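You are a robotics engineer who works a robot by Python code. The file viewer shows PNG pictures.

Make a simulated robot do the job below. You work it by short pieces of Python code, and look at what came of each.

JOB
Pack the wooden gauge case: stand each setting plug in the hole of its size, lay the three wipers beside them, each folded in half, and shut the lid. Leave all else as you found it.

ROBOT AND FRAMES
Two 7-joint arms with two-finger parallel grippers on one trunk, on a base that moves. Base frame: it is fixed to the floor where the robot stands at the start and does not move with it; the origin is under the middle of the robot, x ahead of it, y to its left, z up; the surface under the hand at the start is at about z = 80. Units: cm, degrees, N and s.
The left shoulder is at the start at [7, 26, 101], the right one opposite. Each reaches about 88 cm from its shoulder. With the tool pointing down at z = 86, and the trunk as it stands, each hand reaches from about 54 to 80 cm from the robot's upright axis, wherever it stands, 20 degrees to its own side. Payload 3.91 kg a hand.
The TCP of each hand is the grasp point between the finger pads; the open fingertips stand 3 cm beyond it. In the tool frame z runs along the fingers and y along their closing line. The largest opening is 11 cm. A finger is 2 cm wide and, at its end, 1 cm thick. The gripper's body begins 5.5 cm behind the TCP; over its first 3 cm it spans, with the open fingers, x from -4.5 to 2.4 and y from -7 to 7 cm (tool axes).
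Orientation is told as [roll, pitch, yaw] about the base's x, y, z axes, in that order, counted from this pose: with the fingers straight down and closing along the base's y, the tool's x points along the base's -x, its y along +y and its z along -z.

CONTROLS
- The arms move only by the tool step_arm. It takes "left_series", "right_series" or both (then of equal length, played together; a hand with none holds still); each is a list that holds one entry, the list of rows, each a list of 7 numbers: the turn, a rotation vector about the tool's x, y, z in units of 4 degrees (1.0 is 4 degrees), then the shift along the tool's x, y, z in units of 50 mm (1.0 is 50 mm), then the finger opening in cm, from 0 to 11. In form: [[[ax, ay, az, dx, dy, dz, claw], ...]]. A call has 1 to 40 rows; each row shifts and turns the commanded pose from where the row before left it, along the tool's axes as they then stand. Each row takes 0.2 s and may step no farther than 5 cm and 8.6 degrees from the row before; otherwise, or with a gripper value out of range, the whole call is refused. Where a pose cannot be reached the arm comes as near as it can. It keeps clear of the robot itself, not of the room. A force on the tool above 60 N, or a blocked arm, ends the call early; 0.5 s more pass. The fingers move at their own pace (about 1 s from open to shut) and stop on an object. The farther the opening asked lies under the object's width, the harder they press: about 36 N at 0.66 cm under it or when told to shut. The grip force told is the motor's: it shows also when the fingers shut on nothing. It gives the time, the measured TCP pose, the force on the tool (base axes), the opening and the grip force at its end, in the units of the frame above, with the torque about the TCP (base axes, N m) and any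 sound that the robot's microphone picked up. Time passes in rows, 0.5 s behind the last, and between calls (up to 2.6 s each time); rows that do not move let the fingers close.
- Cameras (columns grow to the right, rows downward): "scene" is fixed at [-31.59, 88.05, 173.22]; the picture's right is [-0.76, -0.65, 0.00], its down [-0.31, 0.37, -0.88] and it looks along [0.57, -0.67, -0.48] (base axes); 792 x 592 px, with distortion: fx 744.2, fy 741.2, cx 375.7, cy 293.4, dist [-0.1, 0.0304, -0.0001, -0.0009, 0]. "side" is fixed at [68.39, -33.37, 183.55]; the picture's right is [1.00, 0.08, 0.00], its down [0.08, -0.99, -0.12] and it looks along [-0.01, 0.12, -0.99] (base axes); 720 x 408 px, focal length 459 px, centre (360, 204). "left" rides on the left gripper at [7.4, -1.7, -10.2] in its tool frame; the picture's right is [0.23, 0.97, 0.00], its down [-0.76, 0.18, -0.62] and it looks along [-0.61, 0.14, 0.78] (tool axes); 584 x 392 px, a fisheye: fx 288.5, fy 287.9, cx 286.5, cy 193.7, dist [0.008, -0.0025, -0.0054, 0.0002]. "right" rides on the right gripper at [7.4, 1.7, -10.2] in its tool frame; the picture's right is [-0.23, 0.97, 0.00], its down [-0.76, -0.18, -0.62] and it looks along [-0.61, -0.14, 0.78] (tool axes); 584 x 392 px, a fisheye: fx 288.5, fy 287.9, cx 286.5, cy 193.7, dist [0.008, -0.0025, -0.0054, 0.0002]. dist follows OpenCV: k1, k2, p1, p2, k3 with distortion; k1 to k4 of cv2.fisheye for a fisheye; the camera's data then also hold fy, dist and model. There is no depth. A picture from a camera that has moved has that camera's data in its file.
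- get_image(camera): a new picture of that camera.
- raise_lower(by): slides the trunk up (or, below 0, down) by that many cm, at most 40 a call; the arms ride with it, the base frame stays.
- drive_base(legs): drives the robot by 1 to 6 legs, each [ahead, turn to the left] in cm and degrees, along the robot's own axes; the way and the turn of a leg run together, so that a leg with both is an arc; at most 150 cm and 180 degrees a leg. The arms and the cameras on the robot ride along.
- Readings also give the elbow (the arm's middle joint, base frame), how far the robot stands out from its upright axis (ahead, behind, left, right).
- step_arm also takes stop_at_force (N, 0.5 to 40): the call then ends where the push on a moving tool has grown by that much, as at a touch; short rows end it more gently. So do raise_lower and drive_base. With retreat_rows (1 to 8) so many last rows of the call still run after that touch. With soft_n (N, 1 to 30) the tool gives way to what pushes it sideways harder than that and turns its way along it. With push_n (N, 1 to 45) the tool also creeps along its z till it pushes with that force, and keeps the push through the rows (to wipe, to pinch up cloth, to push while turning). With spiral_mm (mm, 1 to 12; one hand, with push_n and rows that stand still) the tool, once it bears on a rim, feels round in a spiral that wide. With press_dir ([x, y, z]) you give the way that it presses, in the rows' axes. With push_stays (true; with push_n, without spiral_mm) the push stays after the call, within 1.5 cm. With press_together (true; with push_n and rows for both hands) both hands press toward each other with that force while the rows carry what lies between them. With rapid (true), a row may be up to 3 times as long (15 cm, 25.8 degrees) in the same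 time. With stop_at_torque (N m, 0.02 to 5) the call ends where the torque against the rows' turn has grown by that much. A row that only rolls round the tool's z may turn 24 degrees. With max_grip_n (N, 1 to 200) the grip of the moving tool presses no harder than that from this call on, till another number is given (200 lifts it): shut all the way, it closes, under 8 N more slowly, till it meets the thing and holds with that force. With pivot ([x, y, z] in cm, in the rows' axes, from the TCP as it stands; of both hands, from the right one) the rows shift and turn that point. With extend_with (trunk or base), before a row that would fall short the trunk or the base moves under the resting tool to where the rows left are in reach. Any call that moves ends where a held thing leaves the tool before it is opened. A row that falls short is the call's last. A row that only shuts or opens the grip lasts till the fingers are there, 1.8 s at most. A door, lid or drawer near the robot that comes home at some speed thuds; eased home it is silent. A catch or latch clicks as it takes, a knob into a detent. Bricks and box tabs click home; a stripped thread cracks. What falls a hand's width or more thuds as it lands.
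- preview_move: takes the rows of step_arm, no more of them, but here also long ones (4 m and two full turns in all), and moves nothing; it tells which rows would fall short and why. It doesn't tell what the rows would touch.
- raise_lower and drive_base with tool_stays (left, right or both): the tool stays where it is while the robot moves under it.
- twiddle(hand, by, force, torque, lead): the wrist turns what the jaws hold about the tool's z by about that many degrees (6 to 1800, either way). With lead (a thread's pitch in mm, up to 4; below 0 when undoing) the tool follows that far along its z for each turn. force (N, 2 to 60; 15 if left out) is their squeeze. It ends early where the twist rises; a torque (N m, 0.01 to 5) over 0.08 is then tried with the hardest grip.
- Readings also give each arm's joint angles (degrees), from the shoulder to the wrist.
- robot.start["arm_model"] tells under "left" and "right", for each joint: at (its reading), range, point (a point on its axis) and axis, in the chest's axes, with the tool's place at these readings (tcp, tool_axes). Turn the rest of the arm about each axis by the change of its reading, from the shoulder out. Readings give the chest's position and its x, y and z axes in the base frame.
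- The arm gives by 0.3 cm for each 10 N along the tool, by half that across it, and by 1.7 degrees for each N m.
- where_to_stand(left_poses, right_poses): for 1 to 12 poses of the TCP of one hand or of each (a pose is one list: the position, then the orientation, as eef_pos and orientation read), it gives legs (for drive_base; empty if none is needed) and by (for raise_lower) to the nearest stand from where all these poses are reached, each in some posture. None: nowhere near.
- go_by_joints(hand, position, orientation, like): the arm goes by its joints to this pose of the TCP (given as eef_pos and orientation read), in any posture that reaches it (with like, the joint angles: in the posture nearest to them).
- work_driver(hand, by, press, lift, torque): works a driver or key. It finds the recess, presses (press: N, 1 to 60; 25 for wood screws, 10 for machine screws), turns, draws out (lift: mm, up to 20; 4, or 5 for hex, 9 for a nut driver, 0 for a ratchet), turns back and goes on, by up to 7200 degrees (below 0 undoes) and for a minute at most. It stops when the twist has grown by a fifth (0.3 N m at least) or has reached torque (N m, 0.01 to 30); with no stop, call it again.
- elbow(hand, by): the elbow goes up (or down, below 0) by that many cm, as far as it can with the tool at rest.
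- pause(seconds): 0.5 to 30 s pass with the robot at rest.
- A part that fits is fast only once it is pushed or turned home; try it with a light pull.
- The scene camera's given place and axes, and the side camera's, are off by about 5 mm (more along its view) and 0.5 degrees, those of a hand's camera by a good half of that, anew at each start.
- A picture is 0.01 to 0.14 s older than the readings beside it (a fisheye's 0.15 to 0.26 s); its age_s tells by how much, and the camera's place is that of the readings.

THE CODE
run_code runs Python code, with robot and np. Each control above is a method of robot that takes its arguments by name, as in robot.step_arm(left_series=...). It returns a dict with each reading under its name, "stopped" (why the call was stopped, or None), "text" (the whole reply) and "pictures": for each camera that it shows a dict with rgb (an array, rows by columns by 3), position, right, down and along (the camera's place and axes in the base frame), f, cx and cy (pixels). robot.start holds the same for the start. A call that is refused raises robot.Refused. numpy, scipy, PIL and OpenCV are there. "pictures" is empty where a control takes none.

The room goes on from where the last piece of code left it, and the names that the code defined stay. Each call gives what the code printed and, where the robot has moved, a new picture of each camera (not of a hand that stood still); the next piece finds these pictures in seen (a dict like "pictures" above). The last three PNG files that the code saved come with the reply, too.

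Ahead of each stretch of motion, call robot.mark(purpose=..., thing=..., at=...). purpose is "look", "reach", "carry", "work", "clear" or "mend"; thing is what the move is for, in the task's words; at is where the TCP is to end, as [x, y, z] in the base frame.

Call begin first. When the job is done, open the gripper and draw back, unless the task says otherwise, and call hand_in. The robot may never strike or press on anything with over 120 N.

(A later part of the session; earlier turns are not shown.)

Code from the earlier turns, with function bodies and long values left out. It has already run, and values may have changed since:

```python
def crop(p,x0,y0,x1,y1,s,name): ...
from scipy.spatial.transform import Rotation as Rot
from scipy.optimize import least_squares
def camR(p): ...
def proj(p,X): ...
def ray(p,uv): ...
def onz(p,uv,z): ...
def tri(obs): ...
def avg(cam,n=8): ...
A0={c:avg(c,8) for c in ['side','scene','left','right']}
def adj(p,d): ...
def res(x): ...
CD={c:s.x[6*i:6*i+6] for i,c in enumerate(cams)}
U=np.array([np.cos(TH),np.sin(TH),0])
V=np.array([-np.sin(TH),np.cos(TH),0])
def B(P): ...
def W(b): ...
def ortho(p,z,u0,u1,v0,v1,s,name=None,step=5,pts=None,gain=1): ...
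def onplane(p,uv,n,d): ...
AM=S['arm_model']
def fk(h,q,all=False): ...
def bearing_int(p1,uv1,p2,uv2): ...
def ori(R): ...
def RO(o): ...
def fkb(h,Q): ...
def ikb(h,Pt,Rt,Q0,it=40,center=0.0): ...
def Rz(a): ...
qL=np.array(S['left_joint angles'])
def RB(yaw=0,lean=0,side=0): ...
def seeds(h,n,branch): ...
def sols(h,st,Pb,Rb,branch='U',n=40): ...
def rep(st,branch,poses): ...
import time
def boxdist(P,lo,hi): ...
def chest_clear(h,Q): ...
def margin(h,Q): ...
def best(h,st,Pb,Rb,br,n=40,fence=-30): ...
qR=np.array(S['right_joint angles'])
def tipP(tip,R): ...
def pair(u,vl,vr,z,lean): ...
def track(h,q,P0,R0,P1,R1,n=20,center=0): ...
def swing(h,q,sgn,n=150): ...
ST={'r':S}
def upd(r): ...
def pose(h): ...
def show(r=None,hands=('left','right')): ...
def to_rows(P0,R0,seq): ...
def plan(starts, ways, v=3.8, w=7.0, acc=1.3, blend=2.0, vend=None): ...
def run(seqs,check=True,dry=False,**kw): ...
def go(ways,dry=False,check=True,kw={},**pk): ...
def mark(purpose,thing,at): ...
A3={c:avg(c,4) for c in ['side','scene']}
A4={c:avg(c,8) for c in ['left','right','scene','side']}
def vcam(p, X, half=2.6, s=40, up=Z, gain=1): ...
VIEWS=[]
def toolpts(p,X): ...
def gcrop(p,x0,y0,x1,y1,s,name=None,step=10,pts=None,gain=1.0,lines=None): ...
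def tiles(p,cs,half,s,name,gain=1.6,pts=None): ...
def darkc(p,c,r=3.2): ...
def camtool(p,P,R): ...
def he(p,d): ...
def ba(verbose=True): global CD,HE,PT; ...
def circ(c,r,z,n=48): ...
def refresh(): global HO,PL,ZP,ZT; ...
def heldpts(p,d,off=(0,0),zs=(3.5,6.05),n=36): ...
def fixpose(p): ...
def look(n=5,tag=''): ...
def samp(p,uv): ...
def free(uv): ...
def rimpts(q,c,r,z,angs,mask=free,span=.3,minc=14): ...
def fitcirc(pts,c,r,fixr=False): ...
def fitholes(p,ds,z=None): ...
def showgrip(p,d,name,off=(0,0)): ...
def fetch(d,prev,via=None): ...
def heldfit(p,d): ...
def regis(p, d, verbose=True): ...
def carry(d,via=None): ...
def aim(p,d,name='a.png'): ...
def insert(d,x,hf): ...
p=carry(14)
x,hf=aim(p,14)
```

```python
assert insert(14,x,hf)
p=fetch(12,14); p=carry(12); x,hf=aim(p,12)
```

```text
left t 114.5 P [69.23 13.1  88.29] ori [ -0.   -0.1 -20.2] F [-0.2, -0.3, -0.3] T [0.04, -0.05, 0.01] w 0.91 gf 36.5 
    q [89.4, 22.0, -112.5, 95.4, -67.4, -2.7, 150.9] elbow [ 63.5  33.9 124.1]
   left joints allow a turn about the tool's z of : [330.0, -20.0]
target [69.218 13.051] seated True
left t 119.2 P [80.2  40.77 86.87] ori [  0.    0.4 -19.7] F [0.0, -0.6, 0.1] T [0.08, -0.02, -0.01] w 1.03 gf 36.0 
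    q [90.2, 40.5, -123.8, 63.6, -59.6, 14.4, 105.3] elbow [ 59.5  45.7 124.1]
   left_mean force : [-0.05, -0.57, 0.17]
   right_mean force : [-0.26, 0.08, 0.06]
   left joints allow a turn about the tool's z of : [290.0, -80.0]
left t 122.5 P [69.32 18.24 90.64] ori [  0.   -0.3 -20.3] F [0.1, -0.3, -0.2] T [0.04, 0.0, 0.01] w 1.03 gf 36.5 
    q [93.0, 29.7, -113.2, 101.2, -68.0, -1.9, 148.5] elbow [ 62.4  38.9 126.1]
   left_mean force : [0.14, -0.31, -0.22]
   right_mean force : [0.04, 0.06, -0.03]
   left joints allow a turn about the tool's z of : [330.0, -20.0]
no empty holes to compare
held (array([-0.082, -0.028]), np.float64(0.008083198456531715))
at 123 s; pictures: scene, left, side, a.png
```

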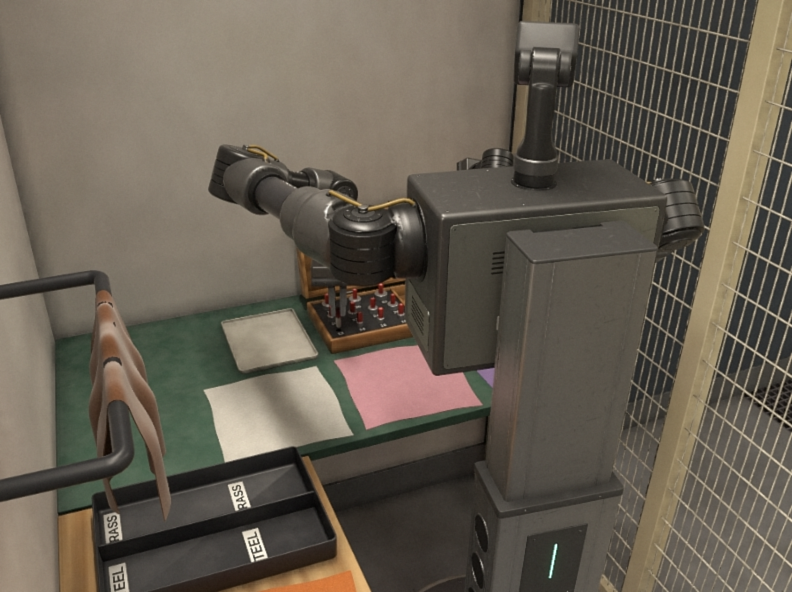

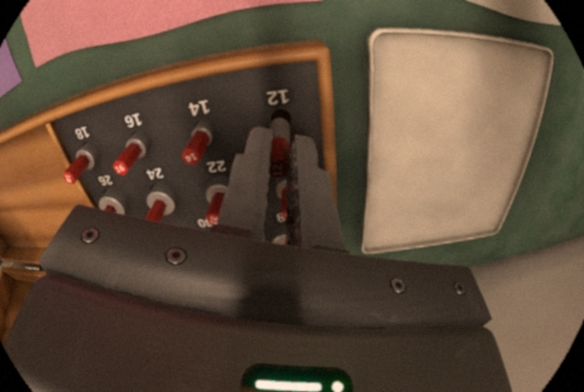

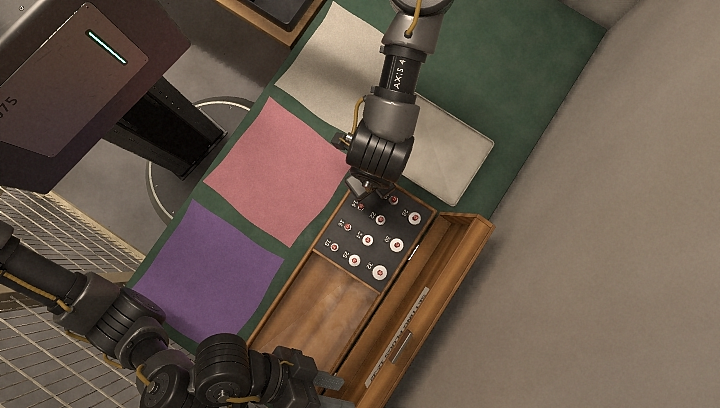

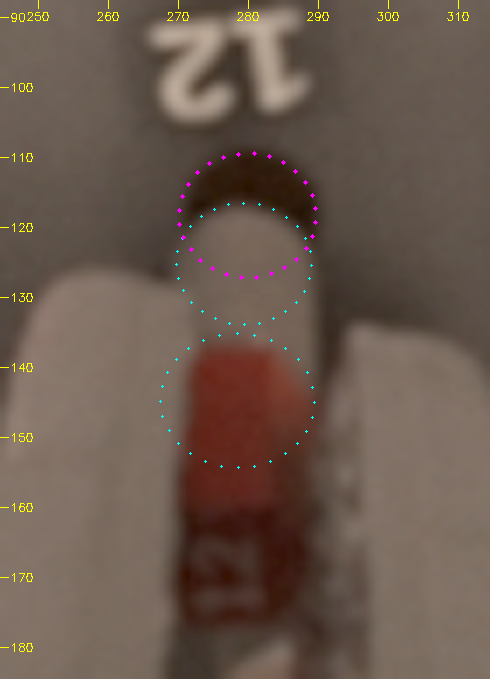

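```python
assert insert(12,np.array([.03,-.02,0]),hf)
A5={c:avg(c,6) for c in ['side','scene']}
sd5=adj(A5['side'],CD['side']); sd3=adj(A3['side'],CD['side']); sd0=adj(A0['side'],CD['side']); sd4=adj(A4['side'],CD['side'])
ortho(sd5,80.6,32,66,-36,26,19,'a.png',step=2)
ortho(sd3,80.6,32,66,22,56,19,'b.png',step=2)
ortho(sd5,81.3,62,98,-34,4,24,'c.png',step=2)
print(ST['r']['trunk travel left (down, up)'],ST['r']['chest position'],ST['r']['robot x, y, heading']); show()
```

```text
left t 124.5 P [69.29 18.24 88.28] ori [  0.    0.2 -19.8] F [0.0, 0.0, -0.3] T [-0.01, 0.0, 0.0] w 1.03 gf 36.8 
    q [90.4, 28.8, -114.7, 98.6, -65.8, -3.1, 147.3] elbow [ 62.6  38.3 124.8]
   left joints allow a turn about the tool's z of : [330.0, -30.0]
target [69.306 18.259] seated True
[-76.7, 17.3] [15.05, -4.93, 125.81] [14.88, -4.97, -36.7]
left t 124.5 P [69.29 18.24 88.28] ori [  0.    0.2 -19.8] F [0.0, 0.0, -0.3] T [-0.01, 0.0, 0.0] w 1.03 gf 36.8 
    q [90.4, 28.8, -114.7, 98.6, -65.8, -3.1, 147.3] elbow [ 62.6  38.3 124.8]
right t 124.5 P [ 83.46 -16.82 107.07] ori [-53.3 -16.4  88. ] F [-0.2, 0.4, 0.3] T [-0.01, -0.01, -0.05] w 4.1 gf 0.0 
    q [45.3, 1.7, -11.1, 93.3, -61.1, -73.5, -8.7] elbow [ 47.5 -28.5 101.4]
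at 125 s; pictures: scene, left, side, a.png, b.png, c.png
```

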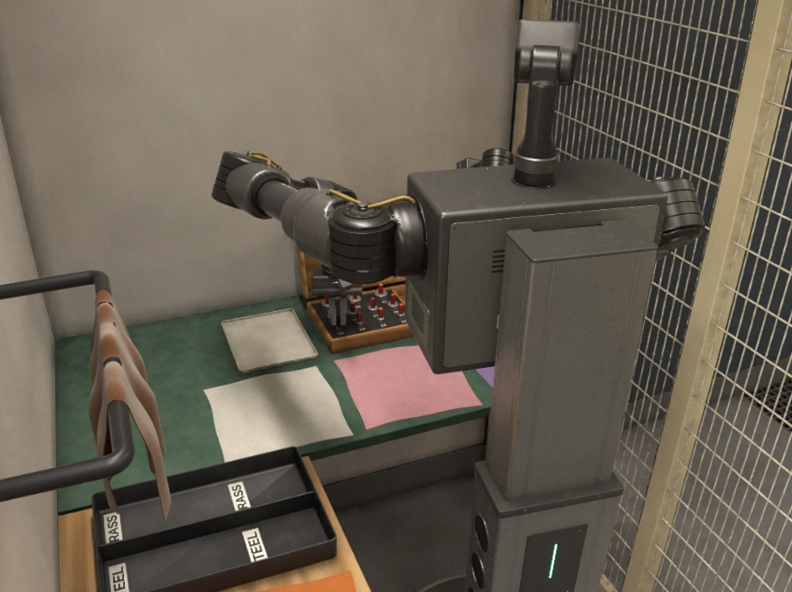

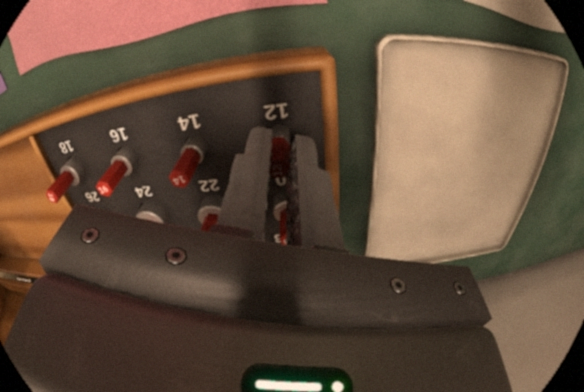

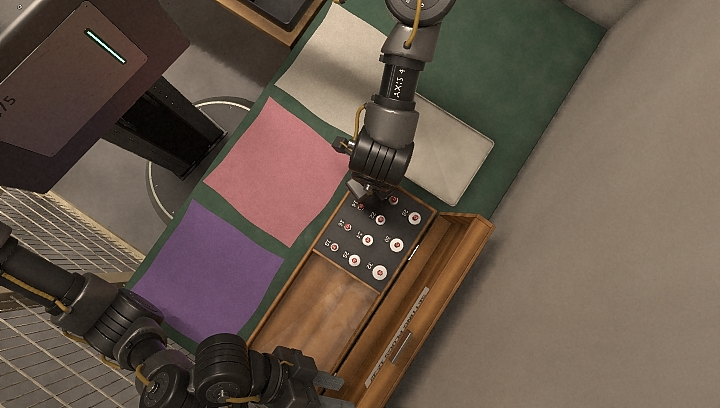

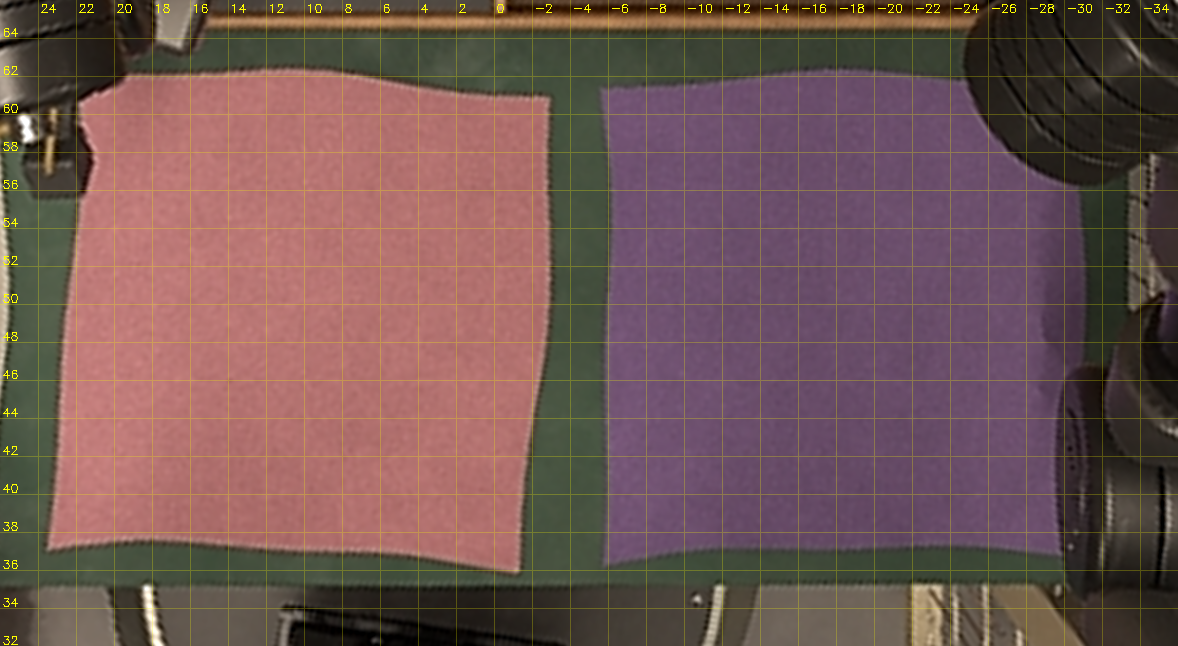

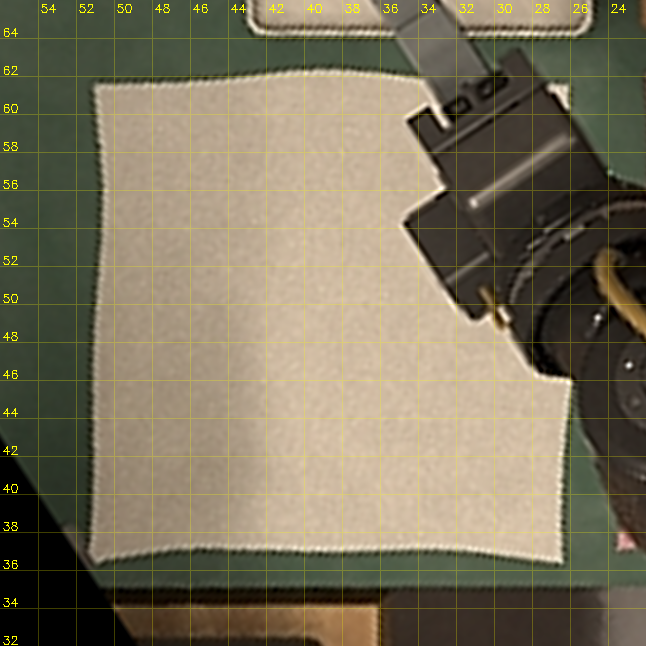

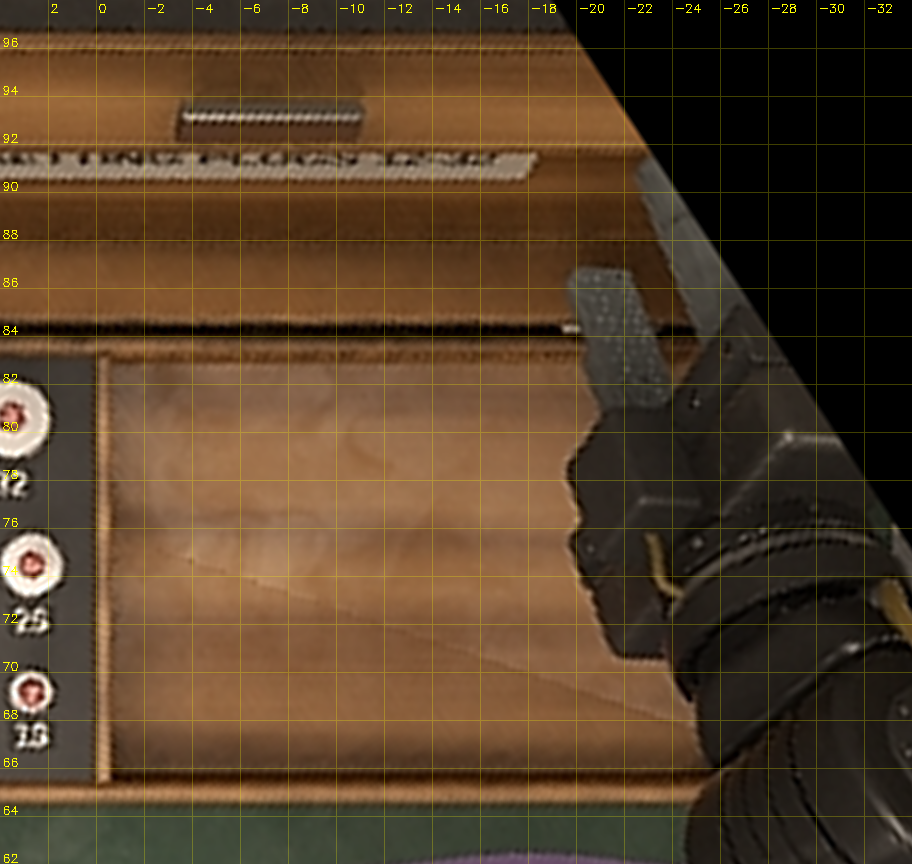

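```python
def track2(h,q,P1,R1,n=30,gain=0.0,pw=7,wts=None):
    m=AM[h]; q=np.array(q,float); P0,R0=fk(h,q); rv=Rot.from_matrix(R1@R0.T).as_rotvec(); lo,hi=m['lo'],m['hi']; mid=(lo+hi)/2; half=(hi-lo)/2
    for s in np.linspace(0,1,n+1)[1:]:
        Pt=P0+(P1-P0)*s; Rt=Rot.from_rotvec(rv*s).as_matrix()@R0
        for it in range(3):
            P,R,pts,axs=fkb(h,q[None]); e=np.r_[Pt-P[0],30*Rot.from_matrix(Rt@R[0].T).as_rotvec()]
            J=np.concatenate([np.cross(axs,P[:,None]-pts),30*axs],2)[0].T; w=np.ones(7) if wts is None else wts(q,lo,hi)
            Ji=(w[:,None]*J.T)@np.linalg.inv((J*w)@J.T+.1*np.eye(6)); dq=np.degrees(Ji@e)
            if it==0 and gain: x=(q-mid)/half; g=-gain*np.sign(x)*np.abs(x)**pw; dq+=g-Ji@J@g
            q=np.clip(q+dq,lo,hi)
    return q
D=[('left',qL,[113.9,17,-123.2,81.9,-67.5,26.1,153.4]),('right',qR,[122.7,32.1,-133.3,100.2,-61.2,22.6,153.3]),
('right',[122.7,32.1,-133.3,100.2,-61.2,22.6,153.3],[107.3,19.7,-124.9,97,-28,-33.3,71.6]),
('left',[113.7,17.1,-123.1,82,-67.5,25.9,153.4],[98.9,47.9,-123.6,104.5,-62.3,-.7,132.7]),
('left',[93.3,47.2,-123.8,101.5,-58.7,-3.7,130.6],[92.4,9.1,-119.8,61.7,-65,15.4,133.5]),
('left',[88.7,31.9,-120,61.1,-61.6,13.2,110.9],[90.4,6.8,-109.8,83.3,-70.6,3,155.4]),
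('left',[88.4,14.6,-110.8,89.6,-68.8,-1.4,153],[87.1,30.7,-127.1,43.3,-59.5,25,98.9])]
for gain,pw in[(0,7),(.3,7),(1,7),(3,7),(.3,1),(.3,3)]:
    print(gain,pw,[round(float(track2(h,a,*fk(h,b),gain=gain,pw=pw)[2]-b[2]),1) for h,a,b in D])
v_=[v for v in VIEWS if v['tag']=='over26c'][0]; gcrop(v_,0,0,260,260,4,'a.png',gain=1.3)
rt0=he(A0['right'],CD['right']); gcrop(rt0,50,40,300,210,4.5,'b.png',gain=1.3)
```

```text
0 7 [0.4, 0.1, -14.1, -10.4, -0.1, 2.3, -1.0]
0.3 7 [0.2, 1.1, -12.2, -8.9, 0.7, 2.6, -0.4]
1 7 [0.1, 3.1, -8.4, -5.8, 2.3, 3.0, 0.9]
3 7 [0.9, 6.9, -0.6, 0.0, 5.3, 3.6, 3.7]
0.3 1 [2.6, 3.2, -10.0, -6.6, 2.9, 4.7, 2.1]
0.3 3 [1.1, 1.8, -11.2, -8.1, 1.5, 3.3, 0.4]
at 125 s; pictures: a.png, b.png
```

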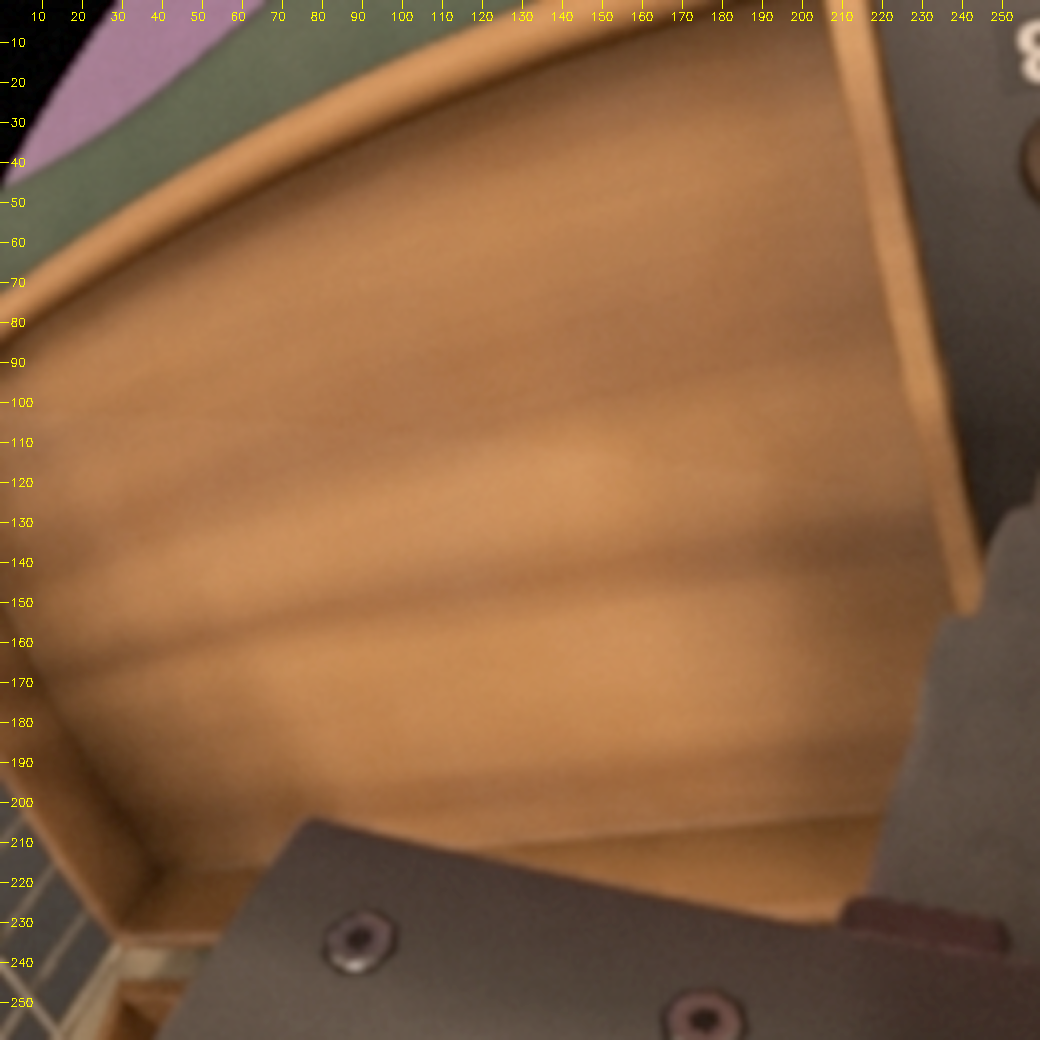

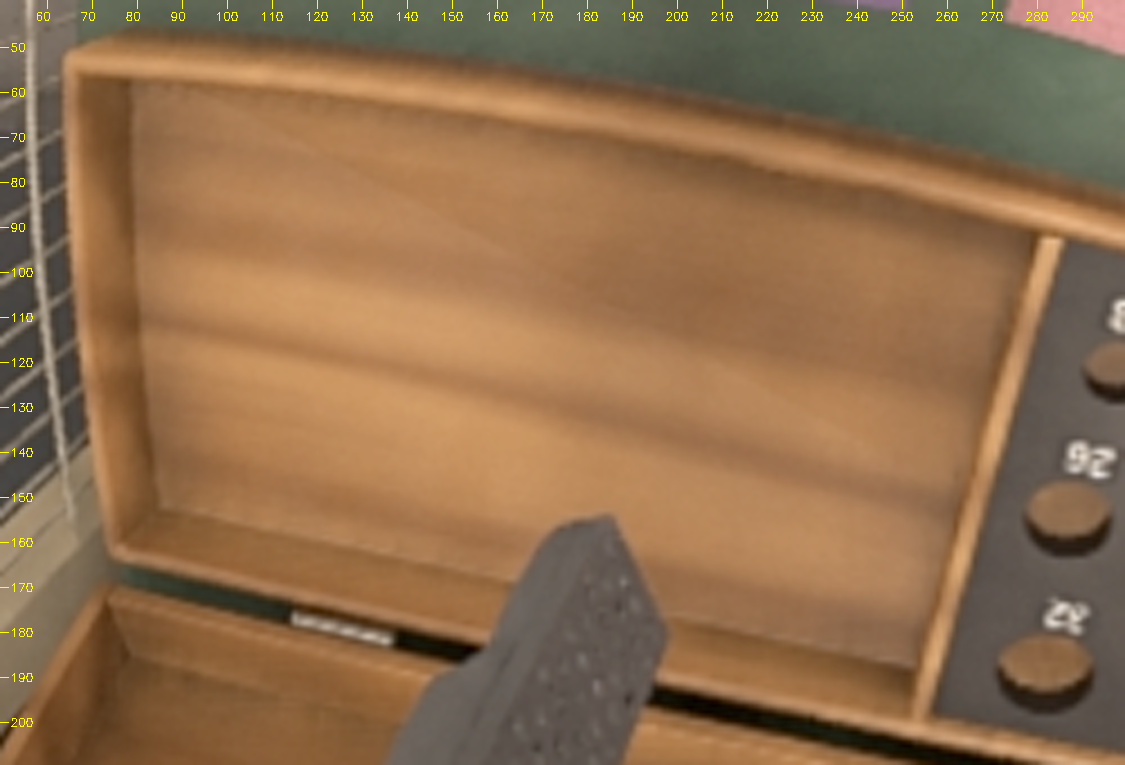

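```python
q=he(v_,HE)
print('floor back edge',B(onplane(q,[(200,204),(140,210)],U,83.05)),B(onplane(rt0,[(220,182),(120,160.5)],U,83.05)))
print('floor right edge',B(onplane(rt0,[(79.5,80),(82,130)],V,-30.0)))
print('rim',B(onplane(q,[(205,226)],U,83.05)),B(onplane(rt0,[(220,190),(120,169)],U,83.05)))
print('rim inner via z=84.3',B(onz(rt0,[(67.5,56),(76,160.5),(279,91),(252.5,197)],84.3)))
D+= [('left',[89.6,8.4,-120.1,59,-63.4,14.6,132.3],[88,22.2,-124.1,52.9,-59.9,18.8,114.4]),('left',[88,22.2,-124.1,52.9,-59.9,18.8,114.4],[89.6,-1.4,-118.7,49,-67,17.9,131.9]),('left',[87,-2.6,-119.8,45.3,-65.6,18,130.9],[90.9,33.8,-120.8,81.1,-59.9,5.2,126.7]),('left',[92.1,39.2,-123.2,79.9,-59.1,6.8,120.1],[92.2,4.1,-115,71.2,-66.6,9.8,146.8])]
def f(x):
    w=np.exp(x[:7]); return np.r_[[track2(h,a,*fk(h,b),n=12,wts=lambda q,lo,hi:w)[2]-b[2] for h,a,b in D],x[:7]*.7]
s=least_squares(f,np.zeros(7),diff_step=1e-2,max_nfev=25); print(np.exp(s.x),f(s.x).round(1)); WJ=np.exp(s.x)
```

```text
floor back edge [[ 83.05   -6.246  81.251]
 [ 83.05  -12.998  81.379]] [[ 83.05   -5.758  81.669]
 [ 83.05  -22.97   81.745]]
floor right edge [[ 70.114 -30.     81.643]
 [ 78.521 -30.     81.935]]
rim [[83.05  -5.044 84.277]] [[ 83.05   -5.401  83.587]
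 [ 83.05  -21.913  83.845]]
rim inner via z=84.3 [[ 65.639 -30.136  84.3  ]
 [ 82.996 -30.382  84.3  ]
 [ 65.761  -0.697  84.3  ]
 [ 82.464  -0.393  84.3  ]]
[4.862 0.238 0.267 0.48  0.666 7.606 1.065] [ 1.9  0.9 -1.4 -5.1 -0.1 -0.6  3.  -0.6 -1.8  2.2 -0.7  1.1 -1.  -0.9 -0.5 -0.3  1.4  0. ]
at 125 s; pictures: none, as the robot has not moved
```

```python
def stand():
    r=ST['r']; c=B(np.array(r['chest position'],float)); return (c[0],c[1],r['robot x, y, heading'][2]+28.5,c[2]-101)
def rel(st,P,R): Rc=Rz(st[2]); return Rc.T@(np.array(P)-[st[0],st[1],101+st[3]]),Rc.T@R
def absp(st,pts): return pts@Rz(st[2]).T+[st[0],st[1],101+st[3]]
def sim(st,qs,steps,w=None,gain=.6,pr=True):
    qs={h:np.array(q,float) for h,q in qs.items()}
    for nm,tg in steps:
        if nm=='stand': st=tg; continue
        s=nm.ljust(8)
        for h,P,R in tg:
            Pr,Rr=rel(st,P,R); q=track2(h,qs[h],Pr,Rr,n=14,gain=gain,wts=None if w is None else (lambda q,lo,hi:w))
            q,err,pts=ikb(h,Pr[None],Rr[None],q[None],25); qs[h]=q[0]; A=absp(st,pts[0])
            s+=' | %s e%.1f %s el%s ch%.1f'%(h[0],err[0],q[0].round(0).astype(int).tolist(),A[3].round(0).astype(int).tolist(),chest_clear(h,q)[0])
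        if pr: print(s)
    return qs
def pair(u,vl,vr,z,lean): return [('left',tipP([u,vl,z],RB(-90,lean)),RB(-90,lean)),('right',tipP([u,vr,z],RB(90,lean)),RB(90,lean))]
st=stand(); print(st); qs0={h:ST['r'][h+'_joint angles'] for h in('left','right')}
def drop(): return [('far',pair(80.5,-5.9,-24.9,96,30)),('mid',pair(75,-5.9,-24.9,90,28)),('near',pair(69.5,-5.9,-24.9,82.8,25)),('up',pair(62,-5.9,-24.9,92,15))]
for dz in (41,34):
    s1=(st[0],st[1],st[2],dz); print('dz',dz)
    steps=[('stand',s1),('hover',pair(49.3,19.5,.5,86,0)),('pink',pair(49.3,19.5,.5,80.6,0)),('lift',pair(50,19.5,.5,95,10))]+drop()+[('hover',pair(49.3,-8.9,-27.7,86,0)),('purple',pair(49.3,-8.9,-27.7,80.6,0)),('lift',pair(51,-8.9,-27.7,96,15))]+drop()
    sim(st,qs0,steps)
```

```text
(np.float64(15.578590233642448), np.float64(2.848670976483618), -8.200000000000003, np.float64(24.810000000000002))
dz 41
hover    | l e0.0 [70, 26, -130, 115, -50, -36, 91] el[60, 37, 128] ch11.5 | r e0.0 [3, -18, -18, 86, -72, -107, -7] el[26, -12, 107] ch1.2
pink     | l e0.0 [63, 25, -129, 105, -44, -35, 81] el[58, 37, 124] ch11.3 | r e0.0 [11, -8, -37, 76, -64, -89, 3] el[29, -18, 106] ch3.9
lift     | l e0.0 [79, 21, -130, 134, -70, -46, 121] el[63, 33, 133] ch10.9 | r e1.2 [-3, -23, -19, 107, -68, -115, -18] el[22, -9, 107] ch0.3
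far      | l e0.0 [80, -10, -121, 57, -54, -23, 79] el[61, 14, 134] ch6.5 | r e0.0 [36, 12, -24, 73, -47, -65, -29] el[42, -34, 114] ch9.3
mid      | l e0.0 [73, -10, -122, 60, -53, -29, 82] el[59, 14, 130] ch6.3 | r e0.0 [28, 16, -28, 78, -42, -63, -29] el[37, -36, 111] ch9.8
near     | l e0.0 [64, -12, -124, 56, -49, -31, 80] el[57, 13, 125] ch5.7 | r e0.0 [22, 19, -35, 77, -32, -57, -31] el[33, -37, 109] ch10.2
up       | l e0.0 [72, -7, -111, 81, -71, -29, 98] el[60, 15, 130] ch6.7 | r e0.0 [16, -17, 29, 98, -83, -104, -45] el[33, -16, 108] ch3.1
hover    | l e0.0 [62, -13, -111, 76, -69, -23, 98] el[56, 12, 124] ch5.4 | r e0.0 [7, -20, 40, 103, -76, -110, -63] el[27, -14, 106] ch1.8
purple   | l e0.0 [57, -14, -115, 66, -62, -23, 89] el[54, 12, 121] ch5.0 | r e0.0 [2, -5, 20, 91, -75, -96, -43] el[23, -22, 104] ch6.5
lift     | l e0.0 [74, -18, -112, 95, -84, -29, 125] el[57, 9, 131] ch5.0 | r e0.0 [-1, -23, 28, 127, -36, -107, -97] el[23, -11, 106] ch1.3
far      | l e0.0 [79, -9, -119, 57, -55, -24, 78] el[61, 14, 134] ch6.5 | r e0.0 [30, 4, -10, 77, -27, -73, -60] el[40, -29, 111] ch8.0
mid      | l e0.0 [73, -10, -120, 60, -54, -30, 80] el[59, 14, 129] ch6.3 | r e0.0 [21, 6, -14, 80, -25, -70, -59] el[35, -30, 108] ch8.4
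near     | l e0.0 [64, -11, -122, 56, -49, -32, 78] el[57, 13, 124] ch5.8 | r e0.0 [15, 10, -19, 79, -20, -63, -59] el[30, -31, 107] ch8.8
up       | l e0.0 [72, -7, -110, 81, -72, -30, 97] el[60, 15, 129] ch6.7 | r e0.0 [9, -8, 10, 103, -41, -98, -68] el[28, -20, 105] ch5.0
dz 34
hover    | l e0.0 [78, 27, -126, 127, -61, -33, 103] el[62, 37, 126] ch11.6 | r e0.0 [2, -13, -35, 104, -23, -115, -41] el[24, -14, 99] ch2.4
pink     | l e0.0 [70, 27, -126, 118, -55, -36, 93] el[60, 38, 121] ch11.6 | r e0.0 [3, -9, -37, 96, -23, -105, -38] el[24, -17, 98] ch3.6
lift     | l e0.4 [100, 7, -147, 144, -49, -41, 129] el[64, 25, 139] ch9.2 | r e8.1 [16, 8, -68, 119, 23, -115, -50] el[30, -28, 99] ch8.1
far      | l e0.0 [97, -14, -138, 70, -48, -9, 99] el[60, 11, 137] ch6.0 | r e0.0 [31, -6, -9, 86, 24, -86, -112] el[41, -23, 104] ch6.5
mid      | l e0.0 [90, -15, -136, 74, -50, -16, 102] el[60, 11, 133] ch6.0 | r e0.0 [21, -5, -8, 91, 23, -84, -113] el[35, -22, 101] ch6.1
near     | l e0.0 [80, -16, -137, 72, -50, -22, 102] el[59, 10, 127] ch5.7 | r e0.0 [12, -7, -5, 91, 21, -78, -115] el[30, -21, 99] ch5.1
up       | l e0.0 [91, -12, -123, 93, -63, -15, 113] el[61, 12, 134] ch6.3 | r e0.0 [13, 8, -21, 113, 26, -110, -101] el[30, -29, 99] ch8.5
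hover    | l e0.0 [79, -17, -121, 91, -62, -10, 116] el[59, 9, 127] ch5.4 | r e0.8 [-3, 0, -1, 118, 0, -115, -97] el[20, -24, 97] ch7.5
purple   | l e0.0 [73, -17, -125, 82, -58, -13, 109] el[57, 9, 123] ch5.1 | r e0.0 [-4, 0, -1, 110, 0, -106, -97] el[19, -24, 97] ch7.5
lift     | l e0.0 [91, -21, -114, 105, -77, -16, 135] el[58, 7, 134] ch4.8 | r e1.3 [39, 44, -88, 138, 84, -115, -92] el[34, -50, 112] ch13.5
far      | l e0.0 [91, -10, -125, 68, -57, -16, 89] el[61, 14, 134] ch6.6 | r e0.0 [37, -15, -3, 78, 68, -79, -160] el[44, -18, 108] ch5.1
mid      | l e0.0 [85, -10, -125, 72, -58, -23, 94] el[61, 13, 130] ch6.5 | r e0.0 [26, -15, -2, 86, 63, -78, -158] el[39, -17, 104] ch4.3
near     | l e0.0 [76, -12, -127, 71, -56, -28, 95] el[59, 13, 124] ch6.1 | r e0.0 [16, -19, 5, 88, 50, -72, -154] el[33, -14, 101] ch2.2
up       | l e0.0 [85, -8, -115, 92, -71, -20, 109] el[61, 14, 131] ch6.7 | r e0.0 [25, 21, -48, 110, 67, -115, -115] el[34, -37, 103] ch10.3
at 125 s; pictures: none, as the robot has not moved
```

```python
def mscore(h,st,Q,pts):
    m=AM[h]; a=np.minimum(Q-m['lo'],m['hi']-Q); a[:,3]=np.minimum(Q[:,3]-25,a[:,3])
    mg=np.minimum(a[:,:6].min(1),(chest_clear(h,Q)-4.5)*6)
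    if h=='right': mg=np.minimum(mg,(pts[:,3,1]+34)*3)
    return mg
def best2(h,st,P,R,n=24):
    Q,pts=sols(h,st,P,R,'U' if h=='left' else 'd',n)
    return int(mscore(h,st,Q,pts).max()) if len(Q) else -99
t0=time.time()
sets={'pink':pair(49.3,19.5,.5,80.6,0)+pair(51,19.5,.5,94,20),'purple':pair(49.3,-8.9,-27.7,80.6,0)+pair(52,-8.9,-27.7,96,22),'drop':pair(80.5,-5.9,-24.9,95,30)+pair(69.5,-5.9,-24.9,82.8,25),'white':pair(49.3,48,29,80.6,0)+pair(50,48,29,94,15)}
for nm,ps in sets.items():
    R_=[]
    for u0 in (2,7,12):
        v0=2.85+(15.6-u0)*.144
        for hd in ((-8,-14,-20) if nm in('purple','drop') else (-8,0,8) if nm=='pink' else (15,25,35)):
            for dz in (30,36,41):
                s_=(u0,v0,hd,dz); m=[best2(h,s_,P,R) for h,P,R in ps]; R_.append((min(m),(u0,hd,dz),m))
    print(nm); 
    for r_ in sorted(R_,reverse=True)[:12]: print('  ',r_)
print(time.time()-t0)
```

```text
pink
   (15, (2, 8, 41), [21, 15, 27, 16])
   (14, (2, 0, 41), [29, 14, 26, 18])
   (10, (12, 8, 41), [28, 13, 20, 10])
   (10, (7, 8, 41), [23, 10, 23, 13])
   (10, (7, 0, 41), [27, 10, 18, 15])
   (9, (7, -8, 41), [29, 9, 19, 14])
   (7, (12, 0, 41), [29, 7, 16, 12])
   (7, (2, 8, 36), [23, 8, 25, 7])
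   (6, (12, -8, 41), [31, 6, 13, 14])
   (6, (2, -8, 41), [29, 6, 24, 8])
   (5, (2, -8, 36), [29, 5, 20, 10])
   (4, (7, 8, 36), [26, 13, 22, 4])
purple
   (12, (7, -20, 41), [14, 17, 12, 13])
   (9, (7, -14, 36), [11, 15, 9, 9])
   (9, (7, -20, 36), [17, 9, 12, 11])
   (9, (2, -14, 36), [9, 17, 11, 12])
   (8, (12, -20, 41), [15, 17, 8, 8])
   (8, (12, -20, 36), [17, 13, 8, 8])
   (8, (7, -14, 41), [8, 18, 8, 18])
   (8, (2, -20, 36), [17, 16, 15, 8])
   (7, (2, -20, 41), [12, 16, 16, 7])
   (5, (12, -14, 41), [8, 17, 5, 11])
   (5, (12, -14, 36), [11, 13, 5, 7])
   (5, (2, -20, 30), [20, 10, 15, 5])
drop
   (17, (7, -14, 30), [18, 17, 18, 17])
   (16, (12, -14, 30), [20, 16, 18, 17])
   (15, (12, -14, 36), [20, 15, 18, 15])
   (15, (7, -14, 36), [15, 16, 17, 17])
   (14, (12, -14, 41), [17, 16, 15, 14])
   (13, (12, -8, 30), [14, 19, 13, 20])
   (13, (12, -20, 41), [26, 13, 22, 13])
   (13, (12, -20, 36), [26, 13, 23, 15])
   (13, (12, -20, 30), [21, 13, 23, 15])
   (9, (12, -8, 36), [12, 19, 9, 19])
   (9, (7, -20, 30), [25, 9, 24, 13])
   (6, (7, -8, 30), [6, 19, 11, 20])
white
   (6, (12, 35, 41), [17, 9, 25, 6])
   (5, (2, 25, 36), [15, 5, 28, 6])
   (1, (7, 25, 41), [18, 1, 25, 1])
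   (0, (12, 25, 36), [29, 0, 31, 1])
   (0, (7, 35, 36), [11, 1, 32, 0])
   (0, (7, 25, 36), [28, 0, 30, 3])
   (-2, (2, 25, 41), [-2, 2, 28, 3])
   (-3, (12, 25, 41), [27, -3, 28, 0])
   (-99, (12, 35, 36), [26, 0, 32, -99])
   (-99, (12, 35, 30), [25, 0, 29, -99])
   (-99, (12, 25, 30), [26, -9, 29, -99])
   (-99, (12, 15, 41), [30, -99, 33, -12])
6.585428237915039
at 125 s; pictures: none, as the robot has not moved
```

```python
U0,V0=8.5,3.4
def SS(hd,dz=41): return ('stand',(U0,V0,hd,dz))
steps=[SS(0),('hover',pair(49.3,19.5,.5,85,0)),('pink',pair(49.3,19.5,.5,80.6,0)),('lift',pair(53,19.5,.5,96,20)),SS(-14)]+drop()+[('hover',pair(49.3,-8.9,-27.7,85,0)),('purple',pair(49.3,-8.9,-27.7,80.6,0)),('lift',pair(54,-8.9,-27.7,96,20))]+drop()+[SS(38),('hover',pair(49.3,48,29,85,0)),('white',pair(49.3,48,29,80.6,0)),('lift',pair(51,48,29,96,15)),SS(-14)]+drop()
for w in (None,WJ): print('weights',w); sim(st,qs0,steps,w=w)
```

```text
weights None
hover    | l e0.0 [75, 15, -130, 96, -47, -19, 79] el[51, 37, 130] ch10.1 | r e0.0 [13, -15, -8, 77, -79, -103, 0] el[27, -12, 107] ch2.1
pink     | l e0.0 [69, 14, -130, 88, -44, -19, 73] el[49, 36, 127] ch9.8 | r e0.0 [18, -5, -28, 70, -67, -85, 5] el[30, -18, 107] ch5.5
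lift     | l e0.0 [85, 17, -126, 118, -60, -41, 98] el[52, 38, 137] ch10.4 | r e0.0 [8, -17, -12, 104, -75, -110, -7] el[24, -11, 107] ch1.3
far      | l e0.0 [79, -6, -123, 43, -50, -14, 71] el[55, 12, 133] ch7.0 | r e0.0 [58, 2, -46, 34, -37, -42, -31] el[41, -31, 124] ch7.9
mid      | l e0.0 [73, -6, -122, 49, -49, -21, 74] el[54, 12, 130] ch7.0 | r e0.0 [49, 7, -49, 46, -37, -44, -27] el[37, -33, 119] ch8.4
near     | l e0.0 [65, -7, -123, 45, -45, -23, 73] el[52, 12, 125] ch6.4 | r e0.0 [42, 9, -52, 48, -32, -42, -28] el[34, -33, 115] ch8.5
up       | l e0.0 [75, 0, -112, 75, -65, -24, 90] el[56, 15, 131] ch7.8 | r e0.0 [39, 11, -31, 71, -81, -66, 3] el[33, -35, 115] ch8.9
hover    | l e0.0 [64, -6, -111, 69, -64, -18, 91] el[52, 12, 125] ch6.5 | r e0.0 [43, 23, -61, 77, -84, -42, 26] el[31, -42, 117] ch10.7
purple   | l e0.0 [60, -9, -114, 60, -59, -17, 84] el[50, 11, 122] ch6.0 | r e0.0 [41, 22, -64, 69, -73, -42, 16] el[30, -41, 116] ch10.5
lift     | l e0.0 [75, -8, -109, 88, -81, -33, 113] el[54, 11, 132] ch6.7 | r e0.0 [48, 31, -61, 103, -84, -48, 40] el[30, -47, 120] ch11.9
far      | l e0.0 [77, -5, -117, 42, -51, -18, 66] el[55, 12, 132] ch7.1 | r e0.0 [65, 3, -68, 31, -42, -29, -11] el[43, -31, 127] ch8.0
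mid      | l e0.0 [72, -4, -117, 48, -50, -24, 70] el[54, 13, 129] ch7.1 | r e0.0 [57, 9, -70, 45, -40, -33, -7] el[39, -34, 122] ch8.7
near     | l e0.0 [63, -6, -118, 45, -46, -26, 69] el[52, 12, 124] ch6.5 | r e0.0 [50, 11, -73, 47, -35, -33, -8] el[36, -35, 118] ch8.8
up       | l e0.0 [72, 1, -107, 74, -68, -27, 87] el[56, 16, 130] ch7.8 | r e0.0 [52, 19, -61, 73, -74, -45, 20] el[35, -40, 120] ch10.1
hover    | l e0.0 [70, -7, -128, 33, -52, 16, 14] el[29, 44, 127] ch6.7 | r e0.0 [43, 2, -56, 59, -84, -54, 77] el[51, 5, 116] ch7.3
white    | l e0.5 [61, -14, -147, 16, -42, 31, 20] el[29, 39, 122] ch5.4 | r e0.0 [42, 1, -61, 52, -70, -51, 66] el[50, 5, 115] ch7.2
lift     | l e0.0 [77, 14, -104, 73, -56, -12, 19] el[23, 56, 133] ch9.9 | r e0.0 [75, 1, -104, 86, -84, -26, 126] el[57, 12, 131] ch7.9
far      | l e0.0 [72, -2, -97, 41, -53, -32, 51] el[55, 14, 130] ch7.4 | r e0.0 [77, 0, -122, 36, -34, 0, 35] el[45, -30, 132] ch7.8
mid      | l e0.0 [66, -1, -98, 47, -51, -37, 55] el[54, 15, 126] ch7.4 | r e0.0 [73, 5, -121, 48, -32, -9, 36] el[44, -33, 130] ch8.6
near     | l e0.0 [58, -3, -101, 45, -46, -37, 54] el[51, 15, 122] ch6.9 | r e0.0 [66, 7, -122, 49, -28, -12, 35] el[42, -33, 125] ch8.6
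up       | l e0.0 [63, 3, -88, 71, -77, -40, 77] el[54, 17, 125] ch7.9 | r e0.0 [78, 17, -117, 80, -48, -17, 48] el[42, -40, 133] ch10.3
weights [4.862 0.238 0.267 0.48  0.666 7.606 1.065]
hover    | l e0.0 [67, 20, -116, 95, -58, -24, 73] el[49, 40, 127] ch10.6 | r e0.0 [14, -16, -6, 76, -84, -104, 4] el[27, -12, 107] ch2.0
pink     | l e0.0 [61, 19, -114, 86, -54, -25, 65] el[47, 39, 123] ch10.3 | r e0.0 [19, -5, -29, 69, -69, -84, 8] el[30, -18, 107] ch5.6
lift     | l e0.0 [77, 21, -114, 117, -71, -44, 95] el[51, 41, 133] ch10.9 | r e0.0 [8, -18, -12, 104, -76, -110, -6] el[24, -11, 107] ch1.2
far      | l e0.0 [76, -4, -111, 42, -52, -22, 61] el[55, 13, 132] ch7.2 | r e0.0 [58, 2, -46, 35, -37, -42, -32] el[41, -31, 124] ch7.9
mid      | l e0.0 [69, -3, -109, 48, -51, -29, 63] el[54, 14, 128] ch7.2 | r e0.0 [48, 7, -46, 47, -36, -46, -30] el[37, -33, 118] ch8.3
near     | l e0.0 [61, -4, -108, 45, -46, -32, 60] el[51, 14, 123] ch6.7 | r e0.0 [40, 8, -48, 48, -31, -44, -33] el[33, -33, 115] ch8.4
up       | l e0.0 [71, 1, -104, 73, -69, -29, 86] el[56, 16, 129] ch7.9 | r e0.0 [41, 12, -35, 71, -81, -63, 5] el[33, -36, 115] ch9.1
hover    | l e0.0 [61, -5, -103, 68, -69, -23, 86] el[51, 13, 123] ch6.6 | r e0.0 [43, 23, -61, 77, -84, -42, 26] el[31, -42, 117] ch10.7
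purple   | l e0.0 [56, -7, -104, 58, -63, -24, 77] el[49, 12, 120] ch6.1 | r e0.0 [40, 22, -62, 69, -73, -43, 15] el[30, -41, 115] ch10.5
lift     | l e0.0 [73, -7, -105, 88, -84, -35, 112] el[54, 11, 130] ch6.7 | r e0.0 [48, 31, -61, 103, -84, -48, 40] el[30, -47, 120] ch11.9
far      | l e0.0 [75, -4, -110, 42, -52, -23, 61] el[55, 13, 132] ch7.2 | r e0.0 [65, 3, -69, 31, -42, -28, -10] el[43, -31, 127] ch8.0
mid      | l e0.0 [69, -3, -108, 48, -51, -30, 63] el[54, 14, 128] ch7.2 | r e0.0 [56, 9, -69, 45, -40, -34, -8] el[39, -34, 122] ch8.7
near     | l e0.0 [60, -4, -108, 45, -46, -33, 60] el[51, 14, 123] ch6.7 | r e0.0 [49, 11, -70, 47, -35, -34, -11] el[36, -35, 118] ch8.8
up       | l e0.0 [71, 1, -104, 73, -70, -29, 85] el[56, 16, 129] ch7.9 | r e0.0 [53, 19, -64, 74, -73, -43, 21] el[36, -40, 121] ch10.2
hover    | l e0.0 [67, -7, -118, 27, -58, 10, 5] el[29, 43, 126] ch6.5 | r e0.0 [46, 3, -63, 60, -82, -49, 81] el[52, 5, 117] ch7.5
white    | l e0.5 [61, -14, -147, 16, -42, 31, 20] el[29, 39, 122] ch5.4 | r e0.0 [43, 2, -65, 52, -70, -48, 69] el[50, 5, 115] ch7.2
lift     | l e0.0 [80, 13, -109, 74, -52, -10, 22] el[23, 55, 134] ch9.8 | r e0.0 [75, 1, -104, 86, -84, -26, 126] el[57, 12, 131] ch7.9
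far      | l e0.0 [73, -3, -103, 41, -53, -28, 55] el[55, 14, 131] ch7.3 | r e0.0 [75, 1, -113, 34, -38, -4, 26] el[45, -30, 131] ch7.9
mid      | l e0.0 [67, -2, -102, 47, -51, -34, 58] el[54, 15, 127] ch7.3 | r e0.0 [70, 7, -111, 47, -35, -13, 27] el[43, -34, 128] ch8.7
near     | l e0.0 [58, -3, -102, 45, -46, -36, 54] el[51, 14, 122] ch6.8 | r e0.0 [63, 9, -110, 48, -32, -16, 24] el[40, -34, 124] ch8.8
up       | l e0.0 [68, 2, -98, 72, -73, -33, 82] el[55, 17, 127] ch7.9 | r e0.0 [75, 19, -109, 79, -53, -20, 44] el[41, -41, 131] ch10.5
at 125 s; pictures: none, as the robot has not moved
```

```python
def family(h,st,P,R,br='d',n=160,by=4,vals=(-60,-40,-20,0,20,40,60)):
    Q,pts=sols(h,st,P,R,br,n); out=[]
    if br=='d': ok=Q[:,2]>-60; Q,pts=Q[ok],pts[ok]
    if len(Q)==0: return out
    q0=Q[np.argmin(np.abs(Q[:,4]))]; fam=[(q0,None)]+swing(h,q0,1)+swing(h,q0,-1); Q=np.array([f[0] for f in fam])
    for v in vals:
        i=np.argmin(np.abs(Q[:,by]-v))
        if abs(Q[i,by]-v)<6:
            A=absp(st,fkb(h,Q[i:i+1])[2][0]); out.append((Q[i],A,chest_clear(h,Q[i:i+1])[0]))
    return out
def pf(nm,st,t):
    print(nm,st)
    for q,A,c in family(t[0],st,t[1],t[2]): print('    ',q.round(0).astype(int).tolist(),'el',A[3].round(0),'j5',A[4].round(0),'ch',round(c,1))
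pf('pink hover',SS(3)[1],pair(49.3,19.5,.5,84,0)[1])
pf('pink lift',SS(3)[1],pair(54,19.5,.5,95,22)[1])
pf('far',SS(-14)[1],drop()[0][1]); pf('near',SS(-14)[1],drop()[2][1])
pf('purple hover',SS(-14)[1],pair(49.3,-8.9,-27.7,84,0)[1]); pf('purple lift',SS(-14)[1],pair(56,-8.9,-27.7,96,24)[1])
pf('white hover',(12,3,40,41),pair(49.3,48,29,84,0)[1]); pf('white lift',(12,3,40,41),pair(53,48,29,95,15)[1])
```

```text
pink hover (8.5, 3.4, 3, 41)
     [9, -10, -13, 84, -59, -99, -14] el [ 25. -14. 106.] j5 [ 47.  -7. 105.] ch 3.6
     [7, -8, -19, 87, -40, -98, -27] el [ 24. -15. 105.] j5 [ 46.  -6. 105.] ch 4.3
     [7, -6, -25, 89, -19, -98, -42] el [ 24. -17. 105.] j5 [ 44.  -5. 105.] ch 5.0
     [7, -4, -32, 89, 0, -98, -55] el [ 24. -17. 105.] j5 [ 43.  -4. 105.] ch 5.4
     [8, -3, -38, 89, 19, -98, -68] el [ 24. -18. 105.] j5 [ 42.  -2. 105.] ch 5.6
     [11, -3, -44, 87, 40, -98, -83] el [ 26. -18. 105.] j5 [ 42.  -0. 105.] ch 5.5
     [13, -3, -50, 84, 59, -99, -96] el [ 27. -17. 106.] j5 [ 42.   1. 105.] ch 5.2
pink lift (8.5, 3.4, 3, 41)
     [9, -7, -22, 106, -61, -104, -7] el [ 25. -16. 106.] j5 [ 46.  -7. 113.] ch 4.7
     [11, 0, -32, 108, -39, -101, -18] el [ 26. -20. 105.] j5 [ 44.  -7. 113.] ch 6.6
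     [13, 4, -41, 109, -20, -100, -27] el [ 28. -22. 106.] j5 [ 43.  -6. 113.] ch 7.7
     [16, 8, -50, 109, 0, -100, -36] el [ 29. -24. 106.] j5 [ 42.  -6. 112.] ch 8.2
     [20, 10, -60, 109, 19, -100, -46] el [ 32. -26. 107.] j5 [ 41.  -5. 112.] ch 8.6
     [26, 12, -71, 108, 41, -102, -56] el [ 35. -26. 109.] j5 [ 40.  -4. 112.] ch 8.7
     [32, 12, -81, 106, 59, -104, -65] el [ 37. -26. 110.] j5 [ 40.  -3. 111.] ch 8.7
far (8.5, 3.4, -14, 41)
Traceback (most recent call last):
  File "code57", line 17, in <module>
    pf('far',SS(-14)[1],drop()[0][1]); pf('near',SS(-14)[1],drop()[2][1])
    ~~^^^^^^^^^^^^^^^^^^^^^^^^^^^^^^^
  File "code57", line 14, in pf
    for q,A,c in family(t[0],st,t[1],t[2]): print('    ',q.round(0).astype(int).tolist(),'el',A[3].round(0),'j5',A[4].round(0),'ch',round(c,1))
                                     ~^^^
IndexError: list index out of range
at 125 s; pictures: none, as the robot has not moved
```

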